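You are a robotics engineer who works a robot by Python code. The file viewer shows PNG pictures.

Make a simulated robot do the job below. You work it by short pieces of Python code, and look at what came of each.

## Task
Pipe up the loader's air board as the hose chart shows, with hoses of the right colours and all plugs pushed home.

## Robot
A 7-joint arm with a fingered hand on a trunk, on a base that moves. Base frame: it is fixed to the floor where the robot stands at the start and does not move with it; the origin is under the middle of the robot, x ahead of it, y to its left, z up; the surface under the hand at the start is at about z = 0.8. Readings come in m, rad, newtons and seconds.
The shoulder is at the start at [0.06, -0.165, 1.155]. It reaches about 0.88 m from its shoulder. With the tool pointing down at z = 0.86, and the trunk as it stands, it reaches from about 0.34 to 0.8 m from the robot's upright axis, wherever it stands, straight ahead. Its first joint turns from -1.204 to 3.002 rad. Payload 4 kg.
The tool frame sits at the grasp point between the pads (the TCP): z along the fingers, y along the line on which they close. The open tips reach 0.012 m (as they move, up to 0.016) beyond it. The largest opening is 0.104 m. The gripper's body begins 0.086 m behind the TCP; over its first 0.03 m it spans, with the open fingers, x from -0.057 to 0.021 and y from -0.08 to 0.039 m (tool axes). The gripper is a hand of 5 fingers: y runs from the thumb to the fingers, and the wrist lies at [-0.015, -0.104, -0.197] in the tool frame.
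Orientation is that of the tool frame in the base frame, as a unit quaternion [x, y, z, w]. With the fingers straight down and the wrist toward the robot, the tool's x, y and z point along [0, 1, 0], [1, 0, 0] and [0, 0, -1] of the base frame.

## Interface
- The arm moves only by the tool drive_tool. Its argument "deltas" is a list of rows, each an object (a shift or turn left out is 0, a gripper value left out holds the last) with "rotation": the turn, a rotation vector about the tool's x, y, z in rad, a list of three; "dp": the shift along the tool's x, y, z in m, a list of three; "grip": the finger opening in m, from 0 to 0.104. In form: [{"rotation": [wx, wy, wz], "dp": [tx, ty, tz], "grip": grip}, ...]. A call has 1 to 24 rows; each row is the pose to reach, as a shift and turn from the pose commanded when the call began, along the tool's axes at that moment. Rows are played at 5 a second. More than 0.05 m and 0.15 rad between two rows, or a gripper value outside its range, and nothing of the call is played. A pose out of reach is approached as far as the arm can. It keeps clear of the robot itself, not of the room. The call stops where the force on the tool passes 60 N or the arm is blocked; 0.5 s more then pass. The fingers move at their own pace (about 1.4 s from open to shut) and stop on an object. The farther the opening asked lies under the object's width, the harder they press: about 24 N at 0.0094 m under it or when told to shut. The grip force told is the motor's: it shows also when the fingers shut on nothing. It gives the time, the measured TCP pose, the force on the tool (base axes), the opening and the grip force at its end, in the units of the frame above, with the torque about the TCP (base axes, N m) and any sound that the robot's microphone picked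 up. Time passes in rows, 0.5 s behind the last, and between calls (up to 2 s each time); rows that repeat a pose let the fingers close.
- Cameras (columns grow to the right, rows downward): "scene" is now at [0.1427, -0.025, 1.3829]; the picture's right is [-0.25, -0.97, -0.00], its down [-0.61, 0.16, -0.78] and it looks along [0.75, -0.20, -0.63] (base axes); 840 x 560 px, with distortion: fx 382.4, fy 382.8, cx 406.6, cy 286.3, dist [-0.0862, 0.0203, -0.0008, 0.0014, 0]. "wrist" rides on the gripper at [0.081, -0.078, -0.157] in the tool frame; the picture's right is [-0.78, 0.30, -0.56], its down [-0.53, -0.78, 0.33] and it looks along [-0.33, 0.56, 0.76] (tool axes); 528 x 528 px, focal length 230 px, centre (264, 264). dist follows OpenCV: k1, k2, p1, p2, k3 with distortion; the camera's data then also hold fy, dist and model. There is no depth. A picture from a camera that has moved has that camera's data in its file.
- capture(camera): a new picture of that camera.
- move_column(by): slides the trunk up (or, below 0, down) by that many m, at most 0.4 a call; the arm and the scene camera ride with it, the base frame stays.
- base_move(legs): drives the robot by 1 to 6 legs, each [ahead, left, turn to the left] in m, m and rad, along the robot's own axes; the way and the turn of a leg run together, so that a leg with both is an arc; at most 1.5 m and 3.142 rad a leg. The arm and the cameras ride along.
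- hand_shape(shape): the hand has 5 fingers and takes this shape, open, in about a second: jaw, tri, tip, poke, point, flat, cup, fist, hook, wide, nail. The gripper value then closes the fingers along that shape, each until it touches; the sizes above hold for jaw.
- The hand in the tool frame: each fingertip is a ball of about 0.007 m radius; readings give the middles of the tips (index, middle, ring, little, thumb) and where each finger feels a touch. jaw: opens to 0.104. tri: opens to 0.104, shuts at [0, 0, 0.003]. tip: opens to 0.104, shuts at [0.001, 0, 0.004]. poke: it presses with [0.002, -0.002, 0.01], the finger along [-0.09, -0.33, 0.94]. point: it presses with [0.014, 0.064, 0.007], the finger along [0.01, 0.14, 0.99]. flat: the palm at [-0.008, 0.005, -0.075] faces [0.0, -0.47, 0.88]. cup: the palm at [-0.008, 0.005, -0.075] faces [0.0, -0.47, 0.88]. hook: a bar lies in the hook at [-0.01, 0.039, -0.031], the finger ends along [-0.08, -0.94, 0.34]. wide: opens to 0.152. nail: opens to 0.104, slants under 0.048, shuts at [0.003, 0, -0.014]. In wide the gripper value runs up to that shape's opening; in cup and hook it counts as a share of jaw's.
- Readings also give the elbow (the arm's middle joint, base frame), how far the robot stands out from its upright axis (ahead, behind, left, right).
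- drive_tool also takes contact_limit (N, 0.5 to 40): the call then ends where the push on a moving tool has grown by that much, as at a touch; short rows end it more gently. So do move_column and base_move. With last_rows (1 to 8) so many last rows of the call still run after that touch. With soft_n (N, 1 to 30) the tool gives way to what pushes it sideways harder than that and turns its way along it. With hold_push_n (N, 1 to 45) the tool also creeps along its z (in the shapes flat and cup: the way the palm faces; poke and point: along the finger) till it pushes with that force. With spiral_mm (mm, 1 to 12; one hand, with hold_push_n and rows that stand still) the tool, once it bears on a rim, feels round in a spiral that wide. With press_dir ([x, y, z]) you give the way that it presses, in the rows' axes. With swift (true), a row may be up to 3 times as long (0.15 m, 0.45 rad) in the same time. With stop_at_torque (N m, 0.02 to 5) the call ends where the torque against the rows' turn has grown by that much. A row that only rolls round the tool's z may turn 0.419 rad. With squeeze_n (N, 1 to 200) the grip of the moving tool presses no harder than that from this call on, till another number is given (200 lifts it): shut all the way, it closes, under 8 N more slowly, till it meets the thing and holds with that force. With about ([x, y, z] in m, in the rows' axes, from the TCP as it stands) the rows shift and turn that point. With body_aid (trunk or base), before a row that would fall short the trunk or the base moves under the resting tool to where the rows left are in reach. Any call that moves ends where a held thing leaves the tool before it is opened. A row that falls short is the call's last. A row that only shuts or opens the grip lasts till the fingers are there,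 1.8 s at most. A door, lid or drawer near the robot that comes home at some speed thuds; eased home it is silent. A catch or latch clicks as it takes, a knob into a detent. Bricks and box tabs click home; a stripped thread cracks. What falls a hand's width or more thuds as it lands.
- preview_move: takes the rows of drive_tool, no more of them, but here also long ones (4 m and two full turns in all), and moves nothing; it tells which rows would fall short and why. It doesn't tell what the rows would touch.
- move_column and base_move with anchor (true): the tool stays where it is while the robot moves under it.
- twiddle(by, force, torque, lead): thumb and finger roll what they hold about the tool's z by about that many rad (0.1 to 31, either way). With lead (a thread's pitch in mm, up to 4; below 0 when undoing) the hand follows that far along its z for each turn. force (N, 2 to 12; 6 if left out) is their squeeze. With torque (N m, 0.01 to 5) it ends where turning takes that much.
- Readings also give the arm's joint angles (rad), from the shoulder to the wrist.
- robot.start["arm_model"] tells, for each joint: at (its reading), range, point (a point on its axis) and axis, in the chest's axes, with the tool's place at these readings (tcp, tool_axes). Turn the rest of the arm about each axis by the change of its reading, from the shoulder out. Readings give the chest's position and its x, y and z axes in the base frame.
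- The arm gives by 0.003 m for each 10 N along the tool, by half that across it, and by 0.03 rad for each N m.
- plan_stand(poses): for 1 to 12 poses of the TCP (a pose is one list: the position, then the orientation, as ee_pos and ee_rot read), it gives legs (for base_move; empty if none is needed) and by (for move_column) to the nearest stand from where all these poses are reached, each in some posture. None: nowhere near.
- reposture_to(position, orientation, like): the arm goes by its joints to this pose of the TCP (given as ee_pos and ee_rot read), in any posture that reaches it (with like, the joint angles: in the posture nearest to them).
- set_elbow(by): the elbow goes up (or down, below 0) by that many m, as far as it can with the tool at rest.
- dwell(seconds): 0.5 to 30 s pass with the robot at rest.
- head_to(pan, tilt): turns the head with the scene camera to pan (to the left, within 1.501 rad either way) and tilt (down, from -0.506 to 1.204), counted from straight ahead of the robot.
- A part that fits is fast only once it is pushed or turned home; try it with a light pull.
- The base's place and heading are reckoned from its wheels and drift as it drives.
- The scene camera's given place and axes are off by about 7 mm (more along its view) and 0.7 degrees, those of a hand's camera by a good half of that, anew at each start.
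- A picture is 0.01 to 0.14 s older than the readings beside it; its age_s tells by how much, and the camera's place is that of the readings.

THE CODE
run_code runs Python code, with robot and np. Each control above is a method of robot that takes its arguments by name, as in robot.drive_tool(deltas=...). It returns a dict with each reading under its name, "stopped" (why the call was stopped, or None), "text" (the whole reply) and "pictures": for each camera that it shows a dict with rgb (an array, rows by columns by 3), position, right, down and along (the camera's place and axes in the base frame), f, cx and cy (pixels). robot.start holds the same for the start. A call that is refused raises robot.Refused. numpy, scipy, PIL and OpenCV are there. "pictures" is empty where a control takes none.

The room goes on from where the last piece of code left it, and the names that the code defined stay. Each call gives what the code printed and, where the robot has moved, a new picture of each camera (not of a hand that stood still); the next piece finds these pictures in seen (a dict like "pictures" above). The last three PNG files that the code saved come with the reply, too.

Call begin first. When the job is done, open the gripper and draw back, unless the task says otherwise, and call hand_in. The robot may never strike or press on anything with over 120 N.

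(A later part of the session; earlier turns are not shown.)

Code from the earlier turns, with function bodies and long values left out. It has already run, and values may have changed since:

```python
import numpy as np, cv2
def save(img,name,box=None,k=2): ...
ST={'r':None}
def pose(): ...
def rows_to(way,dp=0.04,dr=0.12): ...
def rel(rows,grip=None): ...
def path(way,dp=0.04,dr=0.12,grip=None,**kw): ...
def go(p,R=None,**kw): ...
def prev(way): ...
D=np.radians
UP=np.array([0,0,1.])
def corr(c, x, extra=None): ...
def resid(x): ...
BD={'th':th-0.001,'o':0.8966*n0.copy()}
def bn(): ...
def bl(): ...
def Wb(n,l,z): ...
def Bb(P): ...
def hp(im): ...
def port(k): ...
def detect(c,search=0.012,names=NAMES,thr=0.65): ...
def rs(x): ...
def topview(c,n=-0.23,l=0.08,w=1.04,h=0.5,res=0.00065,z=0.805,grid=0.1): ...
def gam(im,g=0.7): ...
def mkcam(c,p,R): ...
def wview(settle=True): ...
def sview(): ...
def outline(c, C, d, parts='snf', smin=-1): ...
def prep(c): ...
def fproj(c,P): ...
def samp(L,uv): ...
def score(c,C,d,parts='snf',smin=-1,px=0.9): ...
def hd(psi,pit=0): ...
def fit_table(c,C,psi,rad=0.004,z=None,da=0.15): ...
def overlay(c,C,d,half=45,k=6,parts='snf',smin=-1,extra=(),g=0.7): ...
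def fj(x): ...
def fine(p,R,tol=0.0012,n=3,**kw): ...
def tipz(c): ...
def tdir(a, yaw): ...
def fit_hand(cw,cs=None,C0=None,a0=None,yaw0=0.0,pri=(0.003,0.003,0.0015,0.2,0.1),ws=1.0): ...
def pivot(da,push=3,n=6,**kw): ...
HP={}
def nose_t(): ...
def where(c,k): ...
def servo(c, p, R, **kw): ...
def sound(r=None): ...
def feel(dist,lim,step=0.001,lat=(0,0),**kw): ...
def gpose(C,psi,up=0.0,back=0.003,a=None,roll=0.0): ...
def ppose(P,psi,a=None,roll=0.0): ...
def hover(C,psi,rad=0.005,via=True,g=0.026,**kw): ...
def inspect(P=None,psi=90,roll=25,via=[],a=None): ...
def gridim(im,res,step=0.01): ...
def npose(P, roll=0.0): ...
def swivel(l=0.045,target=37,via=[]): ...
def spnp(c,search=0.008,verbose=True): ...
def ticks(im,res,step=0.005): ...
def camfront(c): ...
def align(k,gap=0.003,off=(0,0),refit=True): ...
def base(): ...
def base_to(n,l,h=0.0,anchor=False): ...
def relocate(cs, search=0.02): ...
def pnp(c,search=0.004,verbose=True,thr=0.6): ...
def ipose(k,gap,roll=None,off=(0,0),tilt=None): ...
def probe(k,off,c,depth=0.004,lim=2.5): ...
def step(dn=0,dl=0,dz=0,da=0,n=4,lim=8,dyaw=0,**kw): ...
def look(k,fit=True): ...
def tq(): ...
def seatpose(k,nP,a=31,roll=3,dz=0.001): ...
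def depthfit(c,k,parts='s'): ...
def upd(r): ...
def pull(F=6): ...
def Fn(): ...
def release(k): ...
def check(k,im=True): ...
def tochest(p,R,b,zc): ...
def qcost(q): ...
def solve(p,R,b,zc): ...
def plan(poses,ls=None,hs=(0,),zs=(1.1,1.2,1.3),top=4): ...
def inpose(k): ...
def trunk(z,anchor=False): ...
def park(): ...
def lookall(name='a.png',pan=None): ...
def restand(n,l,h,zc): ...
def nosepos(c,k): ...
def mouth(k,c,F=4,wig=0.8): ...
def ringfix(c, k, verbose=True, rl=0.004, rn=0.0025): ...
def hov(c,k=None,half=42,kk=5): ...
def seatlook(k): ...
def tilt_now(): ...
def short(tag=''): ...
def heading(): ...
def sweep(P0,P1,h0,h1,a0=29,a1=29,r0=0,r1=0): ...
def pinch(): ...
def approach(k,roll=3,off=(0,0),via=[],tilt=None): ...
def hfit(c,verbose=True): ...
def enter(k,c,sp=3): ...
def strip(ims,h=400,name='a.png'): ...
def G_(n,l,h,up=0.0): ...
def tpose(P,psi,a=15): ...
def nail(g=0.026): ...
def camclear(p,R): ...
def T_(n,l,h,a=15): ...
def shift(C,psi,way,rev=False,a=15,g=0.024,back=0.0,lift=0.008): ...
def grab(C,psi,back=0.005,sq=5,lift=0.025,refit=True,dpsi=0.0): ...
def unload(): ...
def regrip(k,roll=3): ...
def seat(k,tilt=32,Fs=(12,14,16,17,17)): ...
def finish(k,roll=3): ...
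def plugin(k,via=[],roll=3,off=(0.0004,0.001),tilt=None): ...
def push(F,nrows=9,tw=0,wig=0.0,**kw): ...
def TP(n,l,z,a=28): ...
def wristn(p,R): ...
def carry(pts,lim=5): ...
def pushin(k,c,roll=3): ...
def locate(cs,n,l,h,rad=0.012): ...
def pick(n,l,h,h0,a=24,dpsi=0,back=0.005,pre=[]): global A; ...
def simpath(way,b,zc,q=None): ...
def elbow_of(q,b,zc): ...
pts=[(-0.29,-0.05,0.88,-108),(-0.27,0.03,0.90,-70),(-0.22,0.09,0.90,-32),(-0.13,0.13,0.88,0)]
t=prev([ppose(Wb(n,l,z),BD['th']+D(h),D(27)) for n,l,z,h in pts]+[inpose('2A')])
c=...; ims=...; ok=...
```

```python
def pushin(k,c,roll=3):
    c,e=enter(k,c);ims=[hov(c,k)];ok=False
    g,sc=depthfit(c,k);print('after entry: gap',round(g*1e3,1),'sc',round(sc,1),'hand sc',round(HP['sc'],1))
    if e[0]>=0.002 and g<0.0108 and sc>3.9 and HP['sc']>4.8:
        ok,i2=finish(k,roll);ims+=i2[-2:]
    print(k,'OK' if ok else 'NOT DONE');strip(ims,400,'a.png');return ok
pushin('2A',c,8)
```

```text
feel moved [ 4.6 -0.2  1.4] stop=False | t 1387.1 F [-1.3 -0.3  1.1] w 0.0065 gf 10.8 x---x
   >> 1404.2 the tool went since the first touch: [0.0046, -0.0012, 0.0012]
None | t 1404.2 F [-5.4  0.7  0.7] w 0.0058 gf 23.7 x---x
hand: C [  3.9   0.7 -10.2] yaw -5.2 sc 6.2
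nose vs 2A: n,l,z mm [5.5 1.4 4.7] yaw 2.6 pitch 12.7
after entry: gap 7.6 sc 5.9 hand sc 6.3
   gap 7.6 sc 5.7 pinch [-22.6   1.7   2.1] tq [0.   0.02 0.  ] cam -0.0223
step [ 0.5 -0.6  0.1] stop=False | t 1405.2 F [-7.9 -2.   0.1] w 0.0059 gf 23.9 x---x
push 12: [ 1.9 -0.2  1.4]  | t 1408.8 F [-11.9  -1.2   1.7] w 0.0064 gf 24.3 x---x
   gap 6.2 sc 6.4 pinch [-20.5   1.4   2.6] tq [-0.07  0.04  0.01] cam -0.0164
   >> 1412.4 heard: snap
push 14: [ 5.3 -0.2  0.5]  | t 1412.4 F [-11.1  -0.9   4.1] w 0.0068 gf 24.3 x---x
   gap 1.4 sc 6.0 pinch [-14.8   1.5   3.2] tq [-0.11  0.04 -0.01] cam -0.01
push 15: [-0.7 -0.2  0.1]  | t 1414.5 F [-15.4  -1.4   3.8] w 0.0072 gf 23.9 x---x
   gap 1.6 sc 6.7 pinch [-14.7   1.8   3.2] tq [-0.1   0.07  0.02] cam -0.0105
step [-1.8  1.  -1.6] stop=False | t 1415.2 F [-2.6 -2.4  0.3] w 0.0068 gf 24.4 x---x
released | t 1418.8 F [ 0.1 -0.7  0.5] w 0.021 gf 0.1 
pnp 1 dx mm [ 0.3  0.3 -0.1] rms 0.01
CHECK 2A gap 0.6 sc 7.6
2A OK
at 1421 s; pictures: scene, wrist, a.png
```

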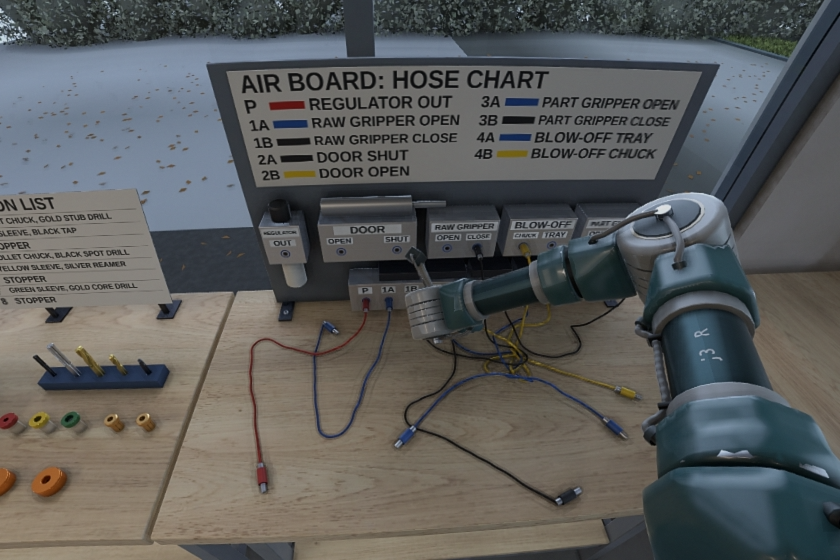

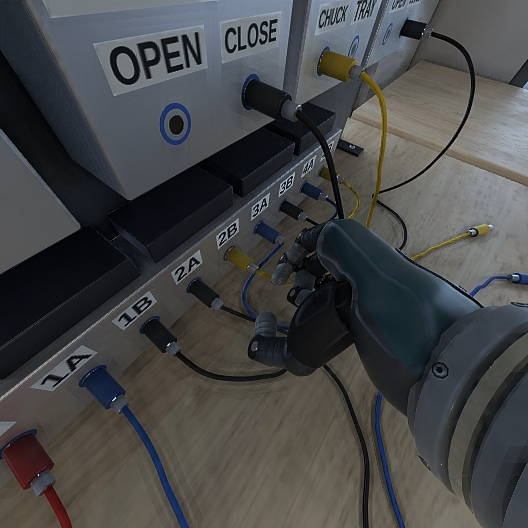

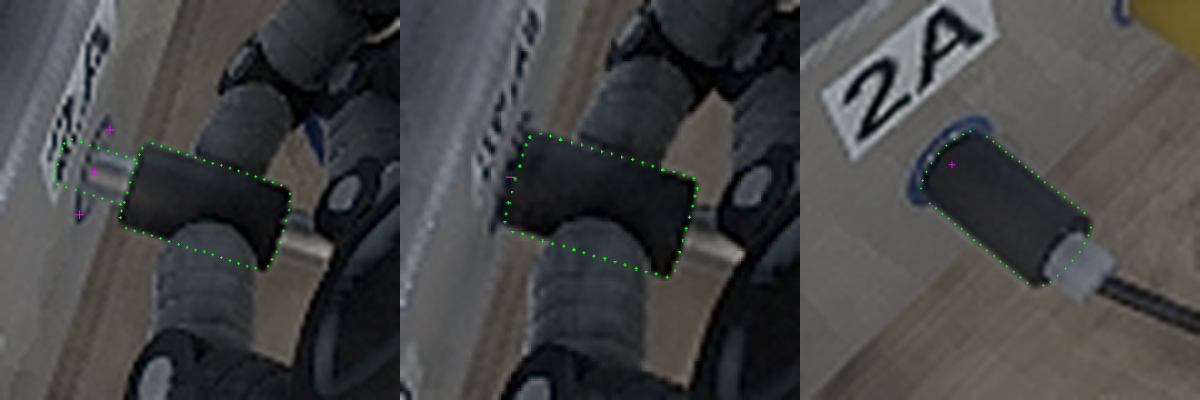

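```python
path([ppose(Wb(-0.2,0.1,0.97),BD['th']+D(15),D(27)),ppose(Wb(-0.26,-0.2,1.03),BD['th']+D(0),D(27))])
cs=lookall()
```

```text
at 1424 s; pictures: scene, wrist, a.png
```

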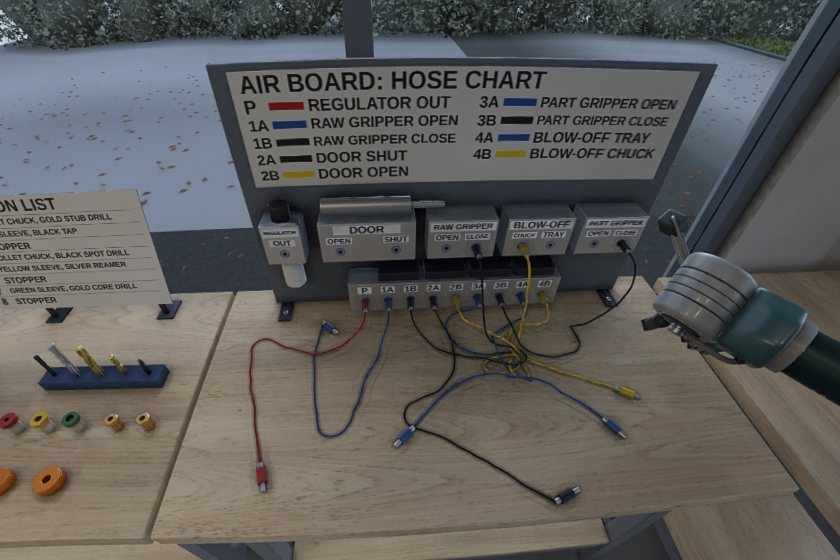

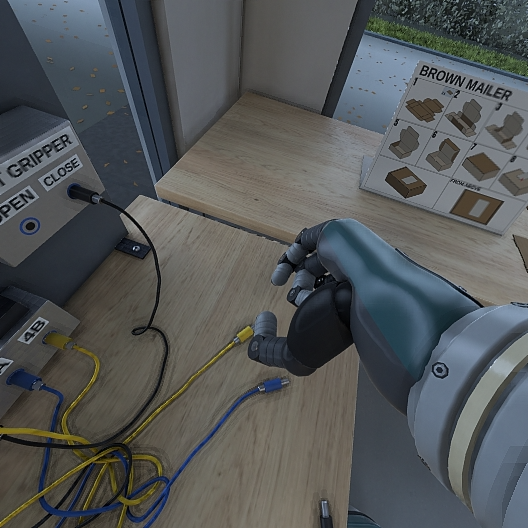

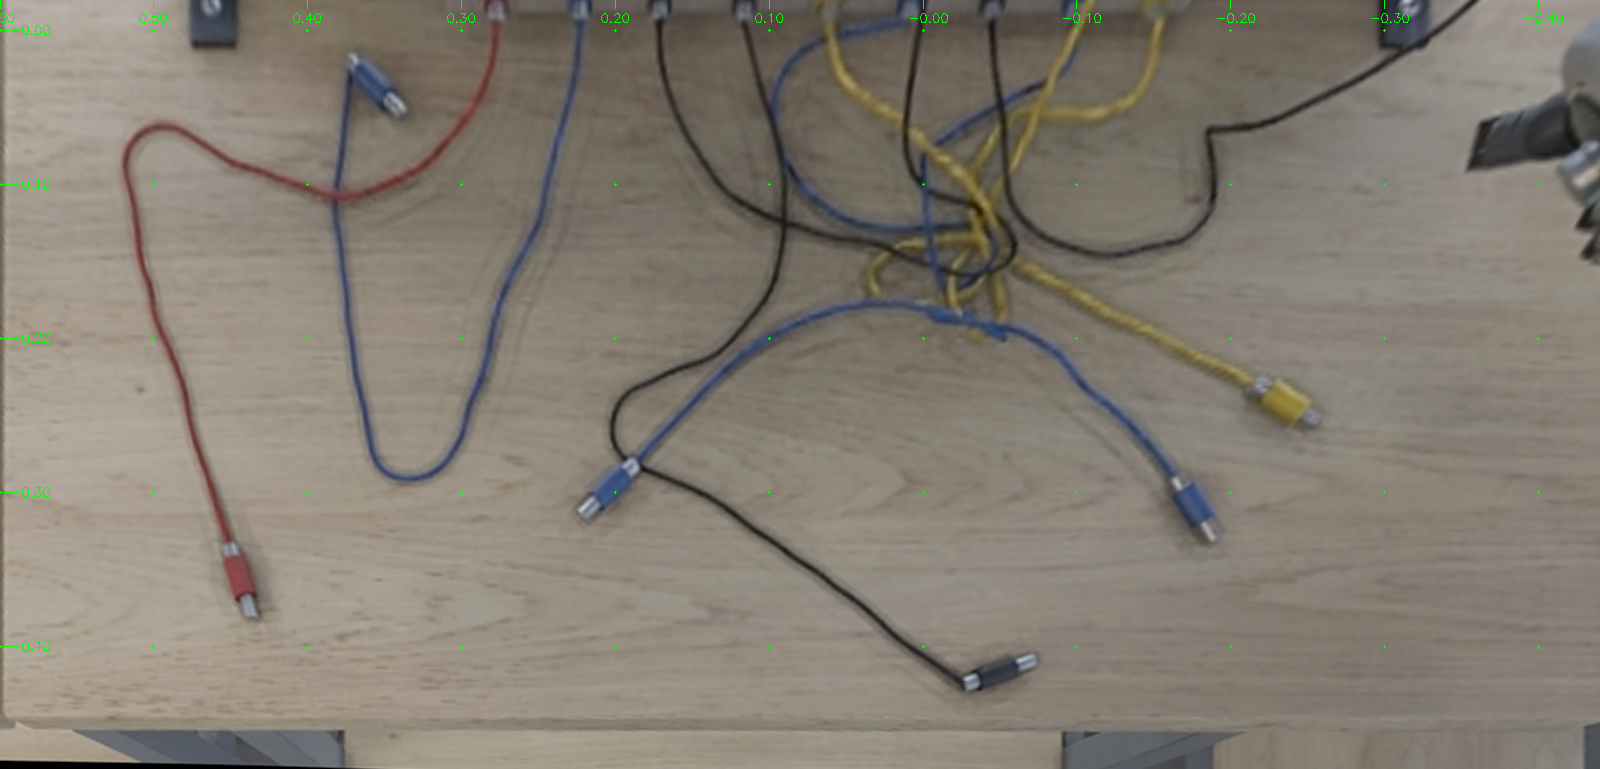

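```python
go(*ppose(Wb(-0.3,-0.2,0.97),BD['th']+D(-20),D(27)))
ok=pick(-0.309,-0.176,-147,-20,back=0.006);print(ok)
def pull(pts,lim=5,z=0.835,a=24):
    upd(robot.drive_tool(deltas=[{'grip':0.0}],squeeze_n=24))
    for n,l,h in pts:
        ok=go(*ppose(Wb(n,l,z),BD['th']+D(h),D(a)),dp=0.008,dr=0.05,contact_limit=lim);short(f'pull {n},{l}')
        if not ok or np.linalg.norm(ST['r']['ft_force'])>lim or ST['r']['gripper_width']<0.004:return False
    return True
if ok:
    print(prev([ppose(Wb(-0.39,-0.31,0.835),BD['th']+D(-130),D(24))]).split('\n')[0])
    print(pull([(-0.335,-0.21,-138),(-0.36,-0.25,-132),(-0.38,-0.285,-130)],lim=4))
    c=wview(False);hfit(c);strip([hov(c,kk=5)],400,'b.png');cs=lookall()
```

```text
plug [-0.309 -0.175] -146.8 7.7
every row is in reach [[-0.282, -0.054, 1.104], [-0.213, -0.082, 1.082], [-0.174, -0.141, 1.059], [-0.177, -0.212, 1.037]]
fit [-0.3092 -0.1751  0.807 ] -146.8 7.6
fit [-0.3086 -0.1742  0.807 ] -147.0 7.7
down | t 1437.5 F [ 0.7 -0.1  2.2] w 0.0266 gf 0.2 ----x
lift (tips z 0.8088) | t 1441.6 F [-0.  -0.   0.1] w 0.0079 gf 5.5 x---x
hand: C [  3.9   0.4 -10.2] yaw -4.9 sc 7.6
True
every row is in reach
pull -0.335,-0.21 | t 1444.8 F [ 0.4 -0.3  0.1] w 0.0072 gf 11.3 x---x
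pull -0.36,-0.25 | t 1447.0 F [ 0.7  0.5 -0.6] w 0.0072 gf 10.9 x---x
pull -0.38,-0.285 | t 1449.1 F [1.3 2.2 0.2] w 0.0072 gf 10.4 x---x
True
hand: C [  3.6   0.7 -10.4] yaw -5.8 sc 7.8
at 1449 s; pictures: scene, wrist, b.png, a.png
```

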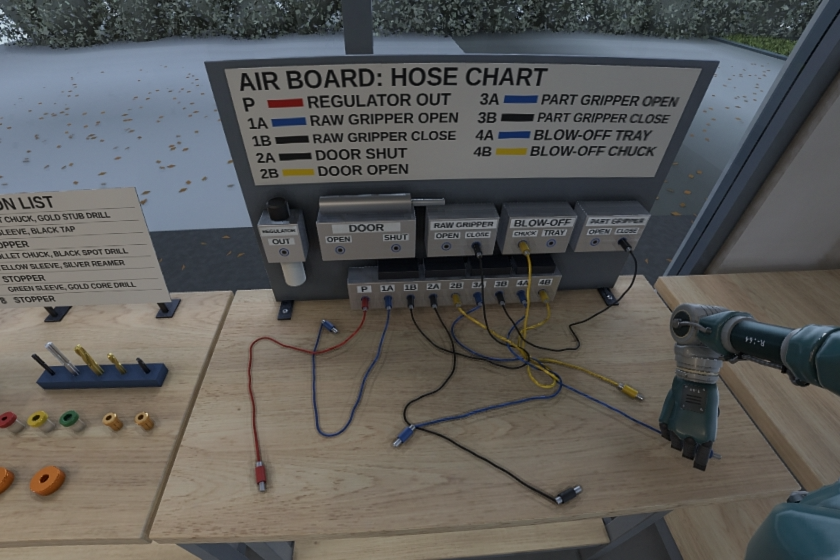

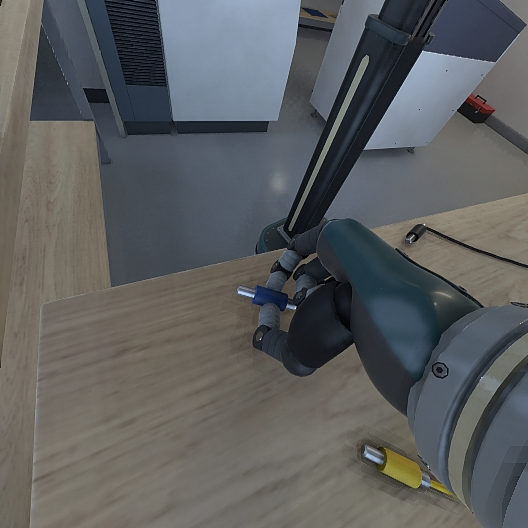

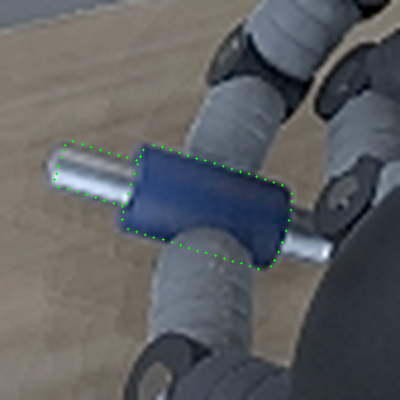

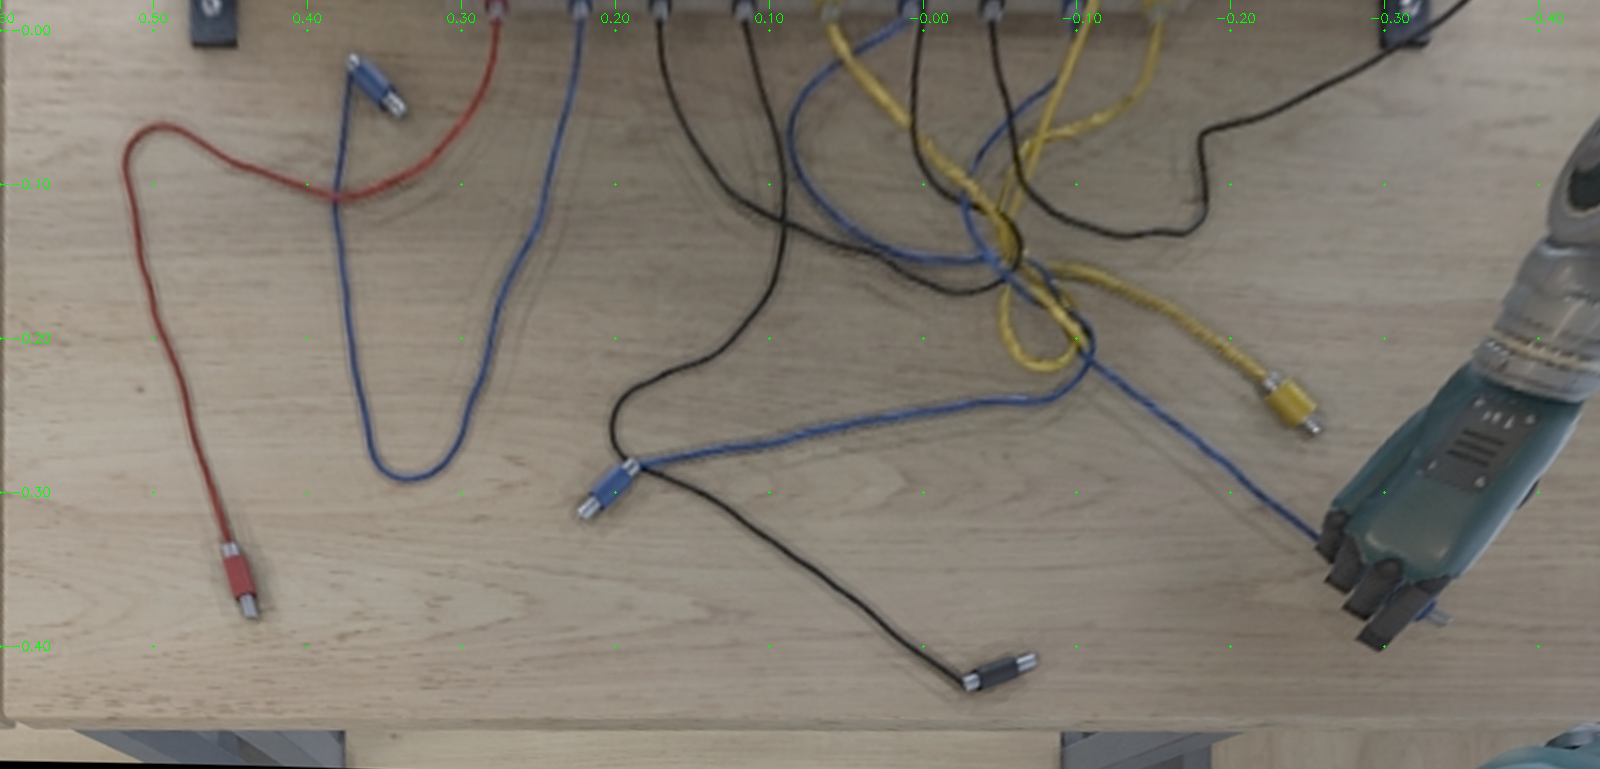

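```python
for i in range(4):
    p,R=pose();d=hd(BD['th']+D(-128))
    r=upd(robot.drive_tool(deltas=rel(rows_to([(p+0.012*d,R)],0.003))));short(f'pull {i}')
    if np.linalg.norm(ST['r']['ft_force'])>5 or r['stopped']:break
c=wview(False);hfit(c);strip([hov(c,kk=5)],400,'b.png');cs=lookall()
```

```text
pull 0 | t 1450.3 F [1.6 1.2 0.9] w 0.0067 gf 10.9 x---x
pull 1 | t 1451.5 F [0.9 1.8 0.1] w 0.0067 gf 10.7 x---x
pull 2 | t 1452.6 F [ 1.1  1.7 -1. ] w 0.0067 gf 10.8 x---x
pull 3 | t 1454.1 F [0.6 1.6 0. ] w 0.0067 gf 10.9 x---x
hand: C [  3.3   0.7 -10.5] yaw -6.5 sc 7.7
at 1454 s; pictures: scene, wrist, b.png, a.png
```

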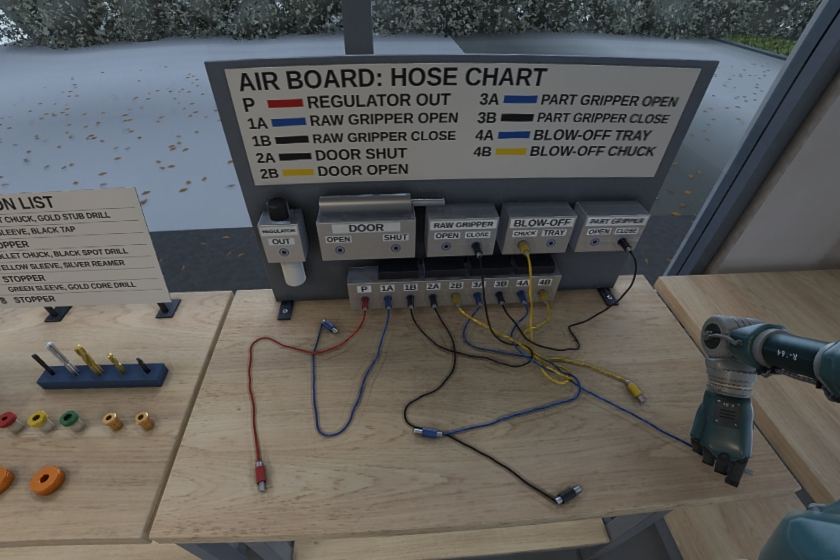

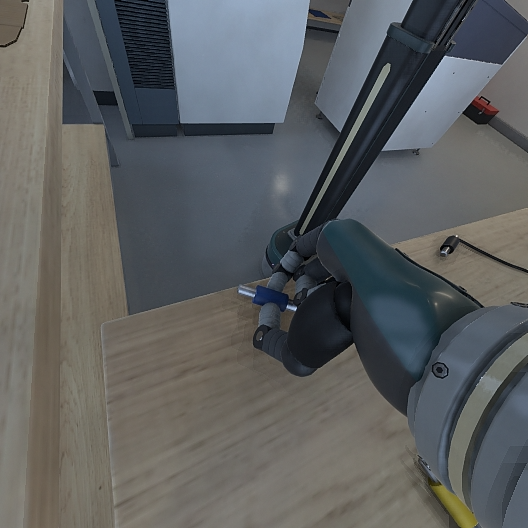

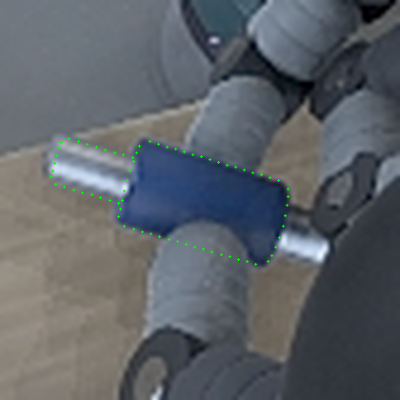

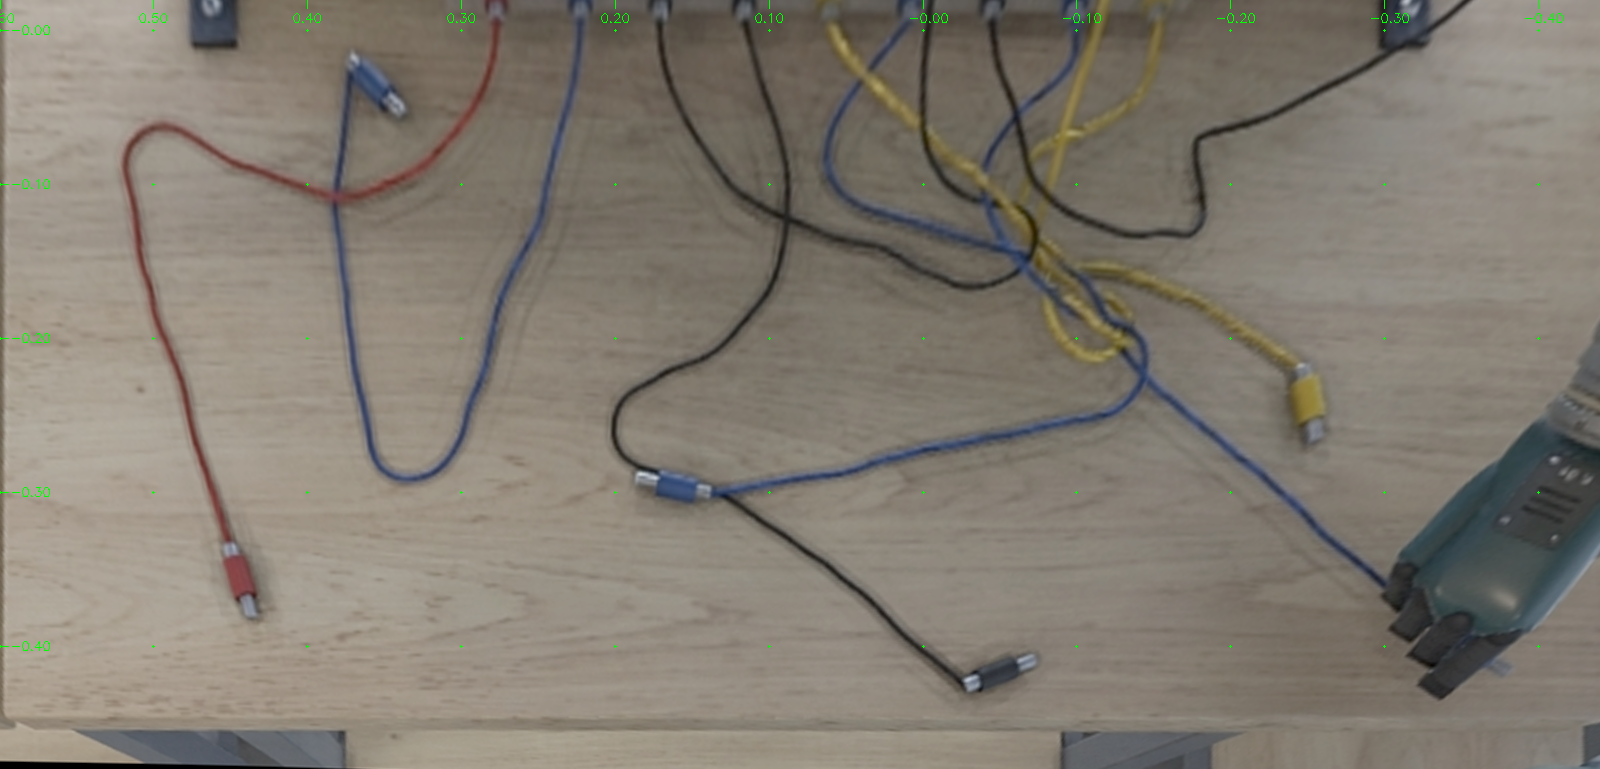

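```python
def laydown(n,l,h,a=22):
    go(*ppose(Wb(n,l,0.82),BD['th']+D(h),D(a)),dp=0.008,dr=0.05)
    p,R=pose();upd(robot.drive_tool(deltas=rel(rows_to([(p+(0.8085-pinch()[2])*UP,R)],0.002)),contact_limit=1.5))
    upd(robot.drive_tool(deltas=[{'grip':0.026}]));p,R=pose();go(p+0.05*UP,R,dp=0.012);short('laid')
laydown(-0.39,-0.30,-130)
path([ppose(Wb(-0.36,-0.26,0.92),BD['th']+D(-80),D(22)),ppose(Wb(-0.32,-0.2,0.92),BD['th']+D(-35),D(22)),ppose(Wb(-0.26,-0.17,0.865),BD['th']+D(5),D(18))])
c=wview();save(gam(topview(c,-0.17,-0.09,0.24,0.2,0.00022,0.81,0.05)),'a.png',k=1)
```

```text
laid | t 1460.0 F [ 0.9 -0.1 -0.3] w 0.0258 gf 0.0
at 1465 s; pictures: scene, wrist, a.png
```

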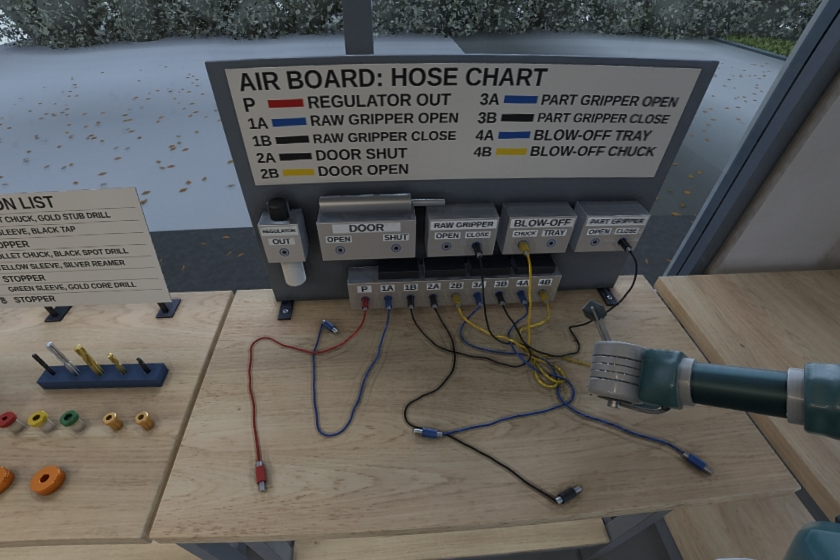

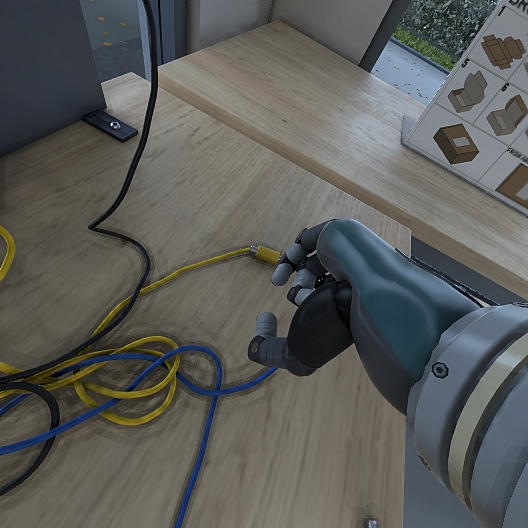

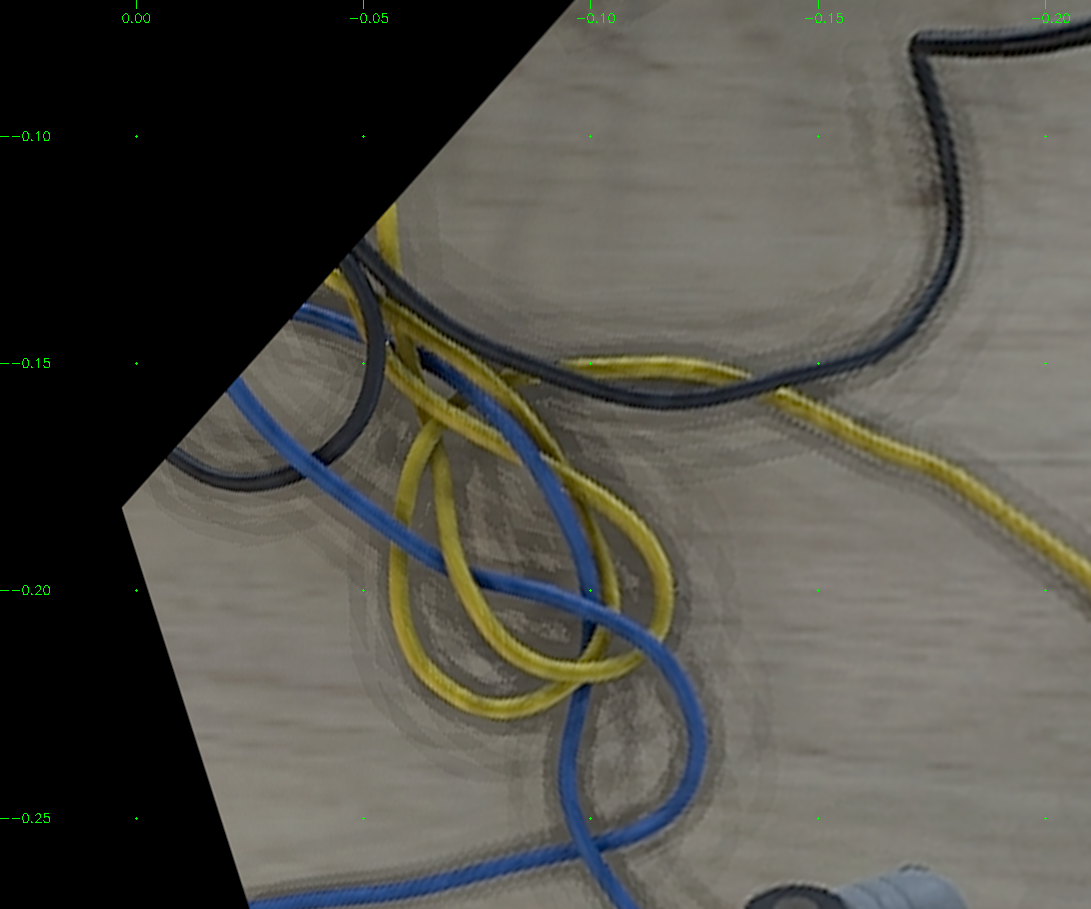

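```python
go(*ppose(Wb(-0.30,-0.33,0.95),BD['th']+D(-30),D(27)))
cs=lookall('b.png');C,psi,hh=locate(cs,-0.24,-0.25,-170)
ok=pick(*Bb(C)[:2],hh,-30,dpsi=8,back=0.006);print(ok,ST['r']['joint angles'])
```

```text
plug [-0.241 -0.249] -168.3 7.4
plug [-0.241 -0.249] -168.3 7.5
would fall short: row 4, 5 (row 4: joint 6 at its end (1 is at the shoulder); short by 0.016 m and 0.279 rad; no clear posture reaches the last pose from here; it does with the base 0.071 m ahead and -0.071 to the left; it does with the tool turned by [-0.471, -0.035, 0.209] rad about the base axes; with body_aid the robot looks for a place from which the rows are in reach) [[-0.238, -0.177, 1.089], [-0.159, -0.205, 1.072], [-0.118, -0.259, 1.054], [-0.121, -0.316, 1.037]]
False [1.306, 1.819, -1.7, 1.89, -2.363, 1.503, -0.379]
at 1467 s; pictures: scene, wrist, b.png
```

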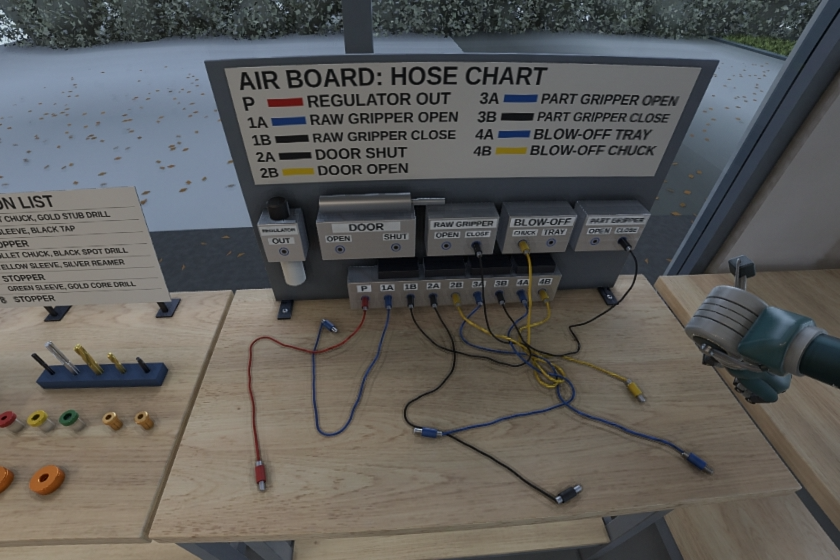

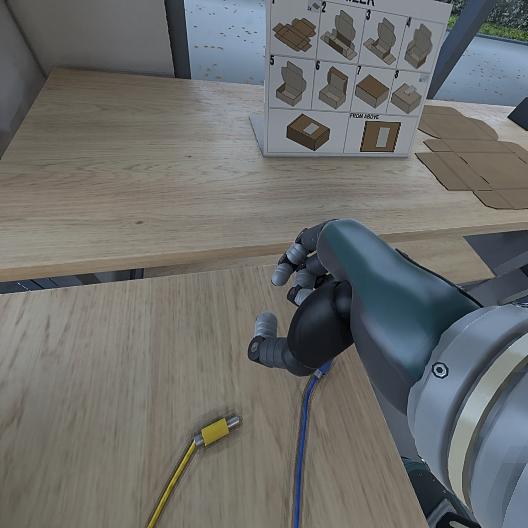

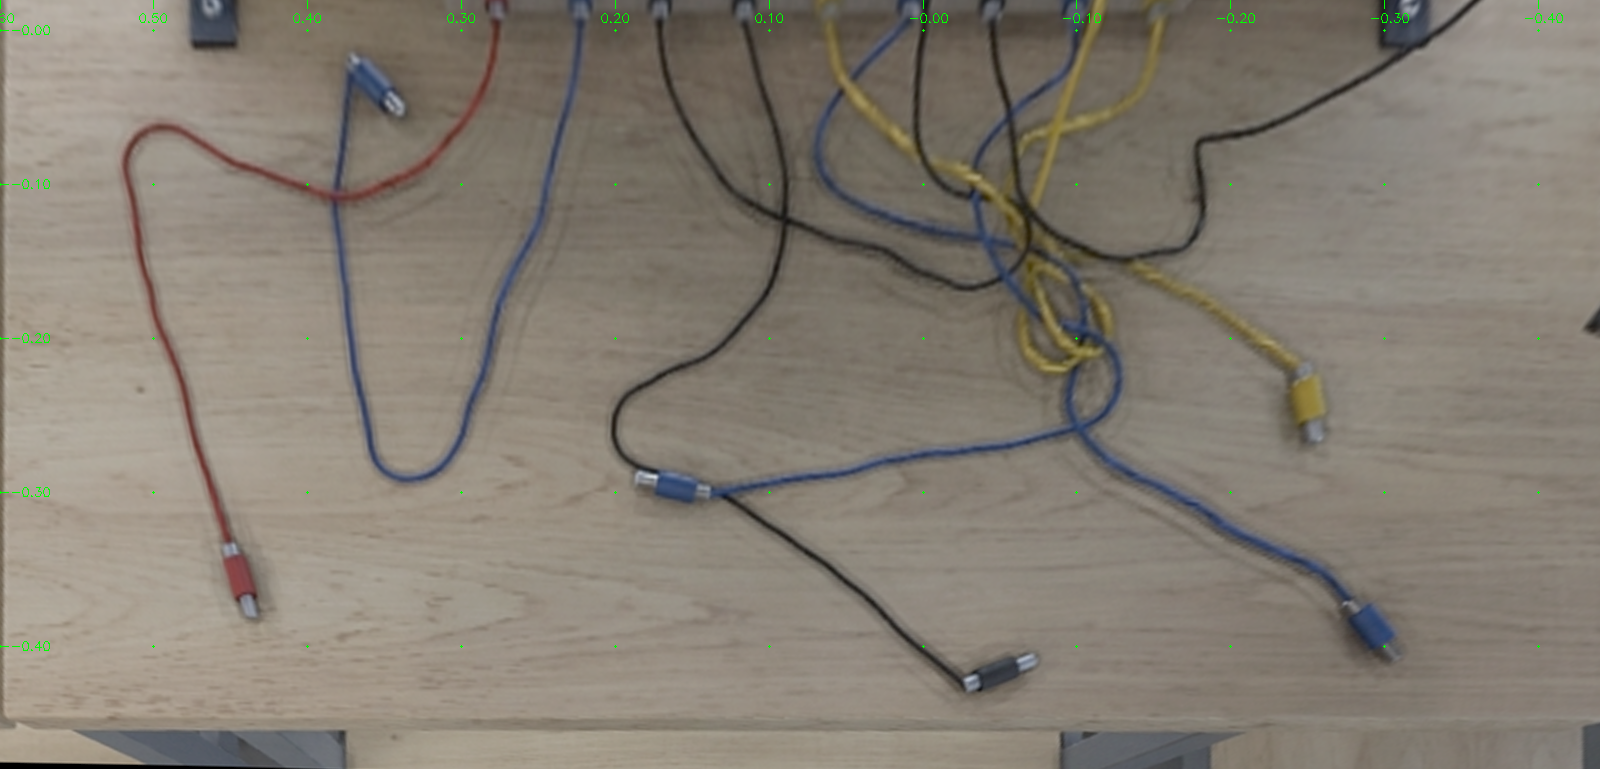

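```python
print(prev([T_(-0.258,-0.253,12),T_(-0.27,-0.28,25),T_(-0.285,-0.305,35),G_(-0.275,-0.29,-125)]).split('\n')[0])
go(*ppose(Wb(-0.27,-0.26,0.92),BD['th']+D(10),D(18)))
ok,im=shift(C,psi,[(-0.268,-0.278,207,0.003),(-0.28,-0.30,218,0.003),(-0.29,-0.315,220,0.003)],rev=True,g=0.02,back=-0.018,lift=0.003)
print(ok);strip([im],400,'b.png')
go(*ppose(Wb(-0.30,-0.36,0.95),BD['th']+D(-30),D(27)));nail();cs=lookall()
```

```text
every row is in reach
fit [-0.2411 -0.249   0.807 ] -168.8 7.7
down | t 1480.2 F [-0.6  0.2  3.1] w 0.0228 gf 0.1 ----x
shut | t 1482.0 F [-0.4  0.6  3.2] w 0.0001 gf 3.8 x---x
moved | t 1484.0 F [ 0.9  0.4 -0.3] w 0.0001 gf 3.7 x---x
True
at 1494 s; pictures: scene, wrist, b.png, a.png
```

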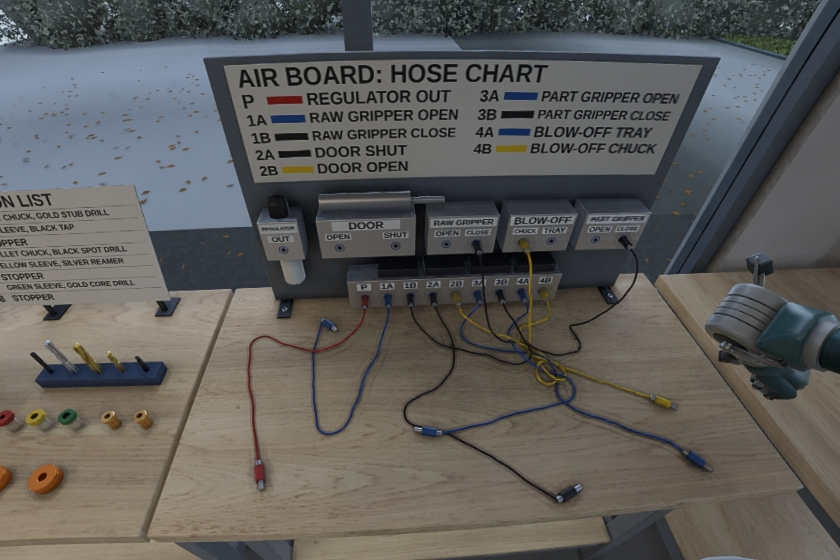

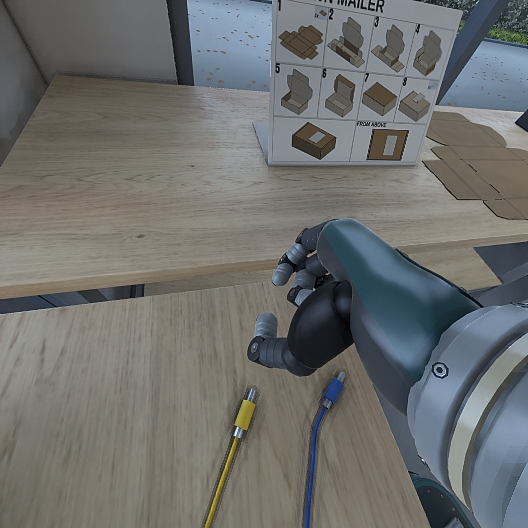

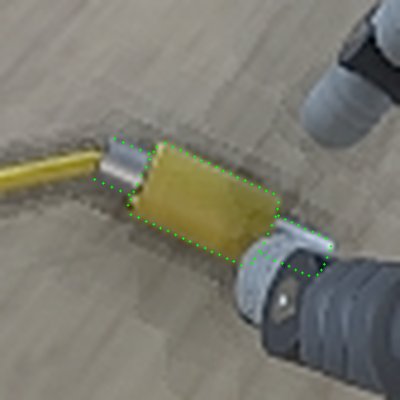

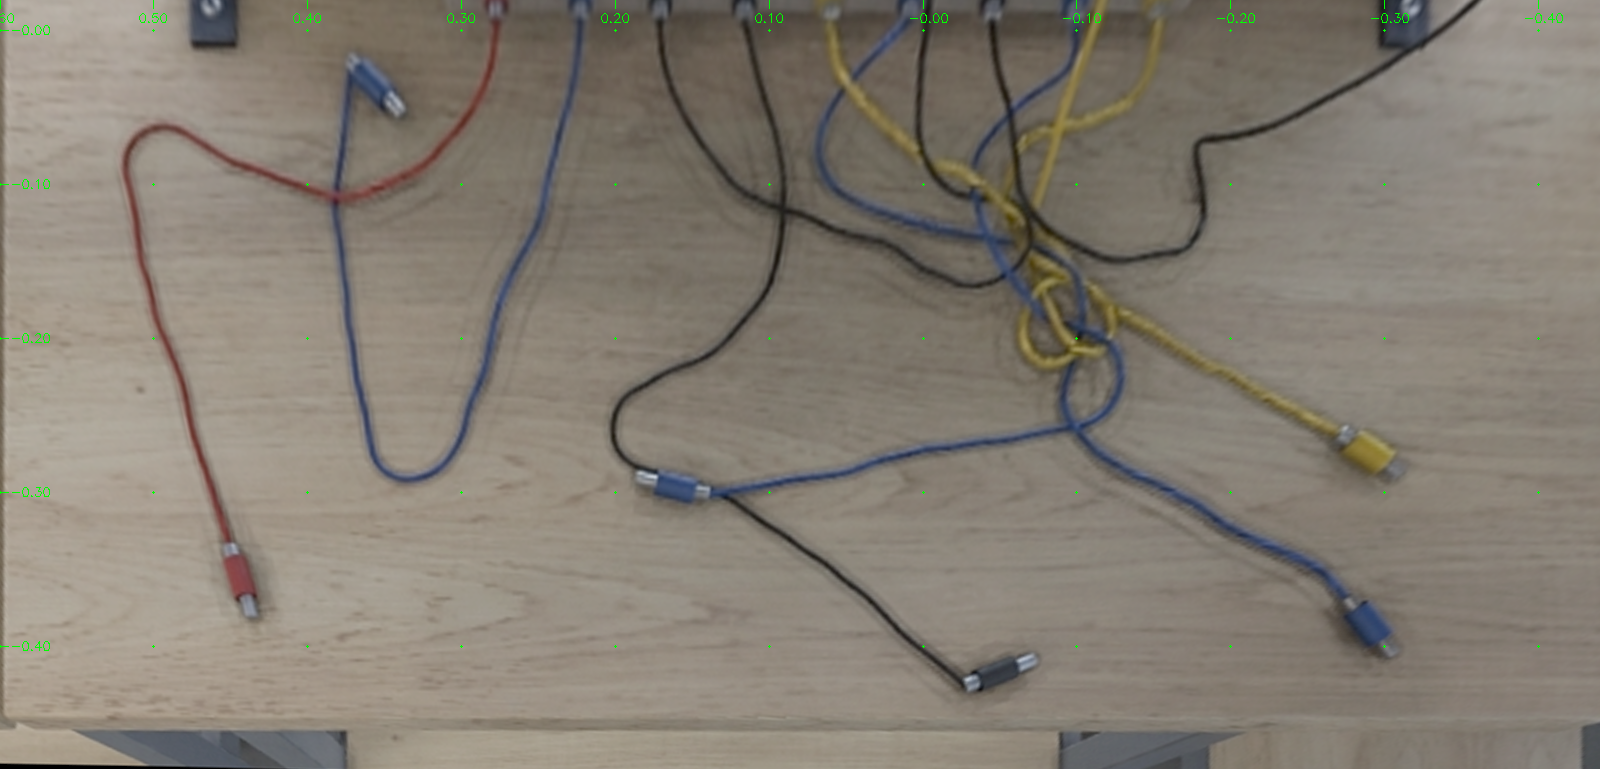

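```python
ok=pick(-0.274,-0.29,-122,-30,back=0.006);print(ok,ST['r']['joint angles'])
if ok:
    print(prev([ppose(Wb(-0.36,-0.39,0.84),BD['th']+D(-125),D(24))]).split('\n')[0])
    print(pull([(-0.30,-0.325,-123),(-0.33,-0.355,-125),(-0.355,-0.385,-127)],lim=4,z=0.84))
    c=wview(False);hfit(c);strip([hov(c,kk=5)],400,'b.png');cs=lookall()
```

```text
plug [-0.275 -0.289] -123.0 7.2
every row is in reach [[-0.247, -0.202, 1.082], [-0.176, -0.223, 1.06], [-0.139, -0.269, 1.037]]
fit [-0.2741 -0.2868  0.807 ] -122.2 7.6
fit [-0.2743 -0.2872  0.807 ] -121.7 7.8
down | t 1507.0 F [-0.   0.4  2.5] w 0.0262 gf 0.0 x---x
lift (tips z 0.8074) | t 1510.9 F [ 0.1 -0.  -0.1] w 0.0085 gf 5.8 x---x
hand: C [ 7.7 -0.1 -8.8] yaw 0.0 sc 7.6
True [0.99, 1.065, -1.347, 0.63, -1.627, 1.918, 0.468]
every row is in reach
pull -0.3,-0.325 | t 1514.1 F [ 0.6  1.1 -0.3] w 0.0081 gf 10.8 x---x
pull -0.33,-0.355 | t 1516.2 F [ 1.   1.4 -0.1] w 0.0073 gf 14.7 x---x
pull -0.355,-0.385 | t 1518.4 F [2.4 3.3 0.6] w 0.0069 gf 23.8 x---x
False
hand: C [ 7.7  0.5 -8.8] yaw -0.5 sc 6.7
at 1518 s; pictures: scene, wrist, b.png, a.png
```

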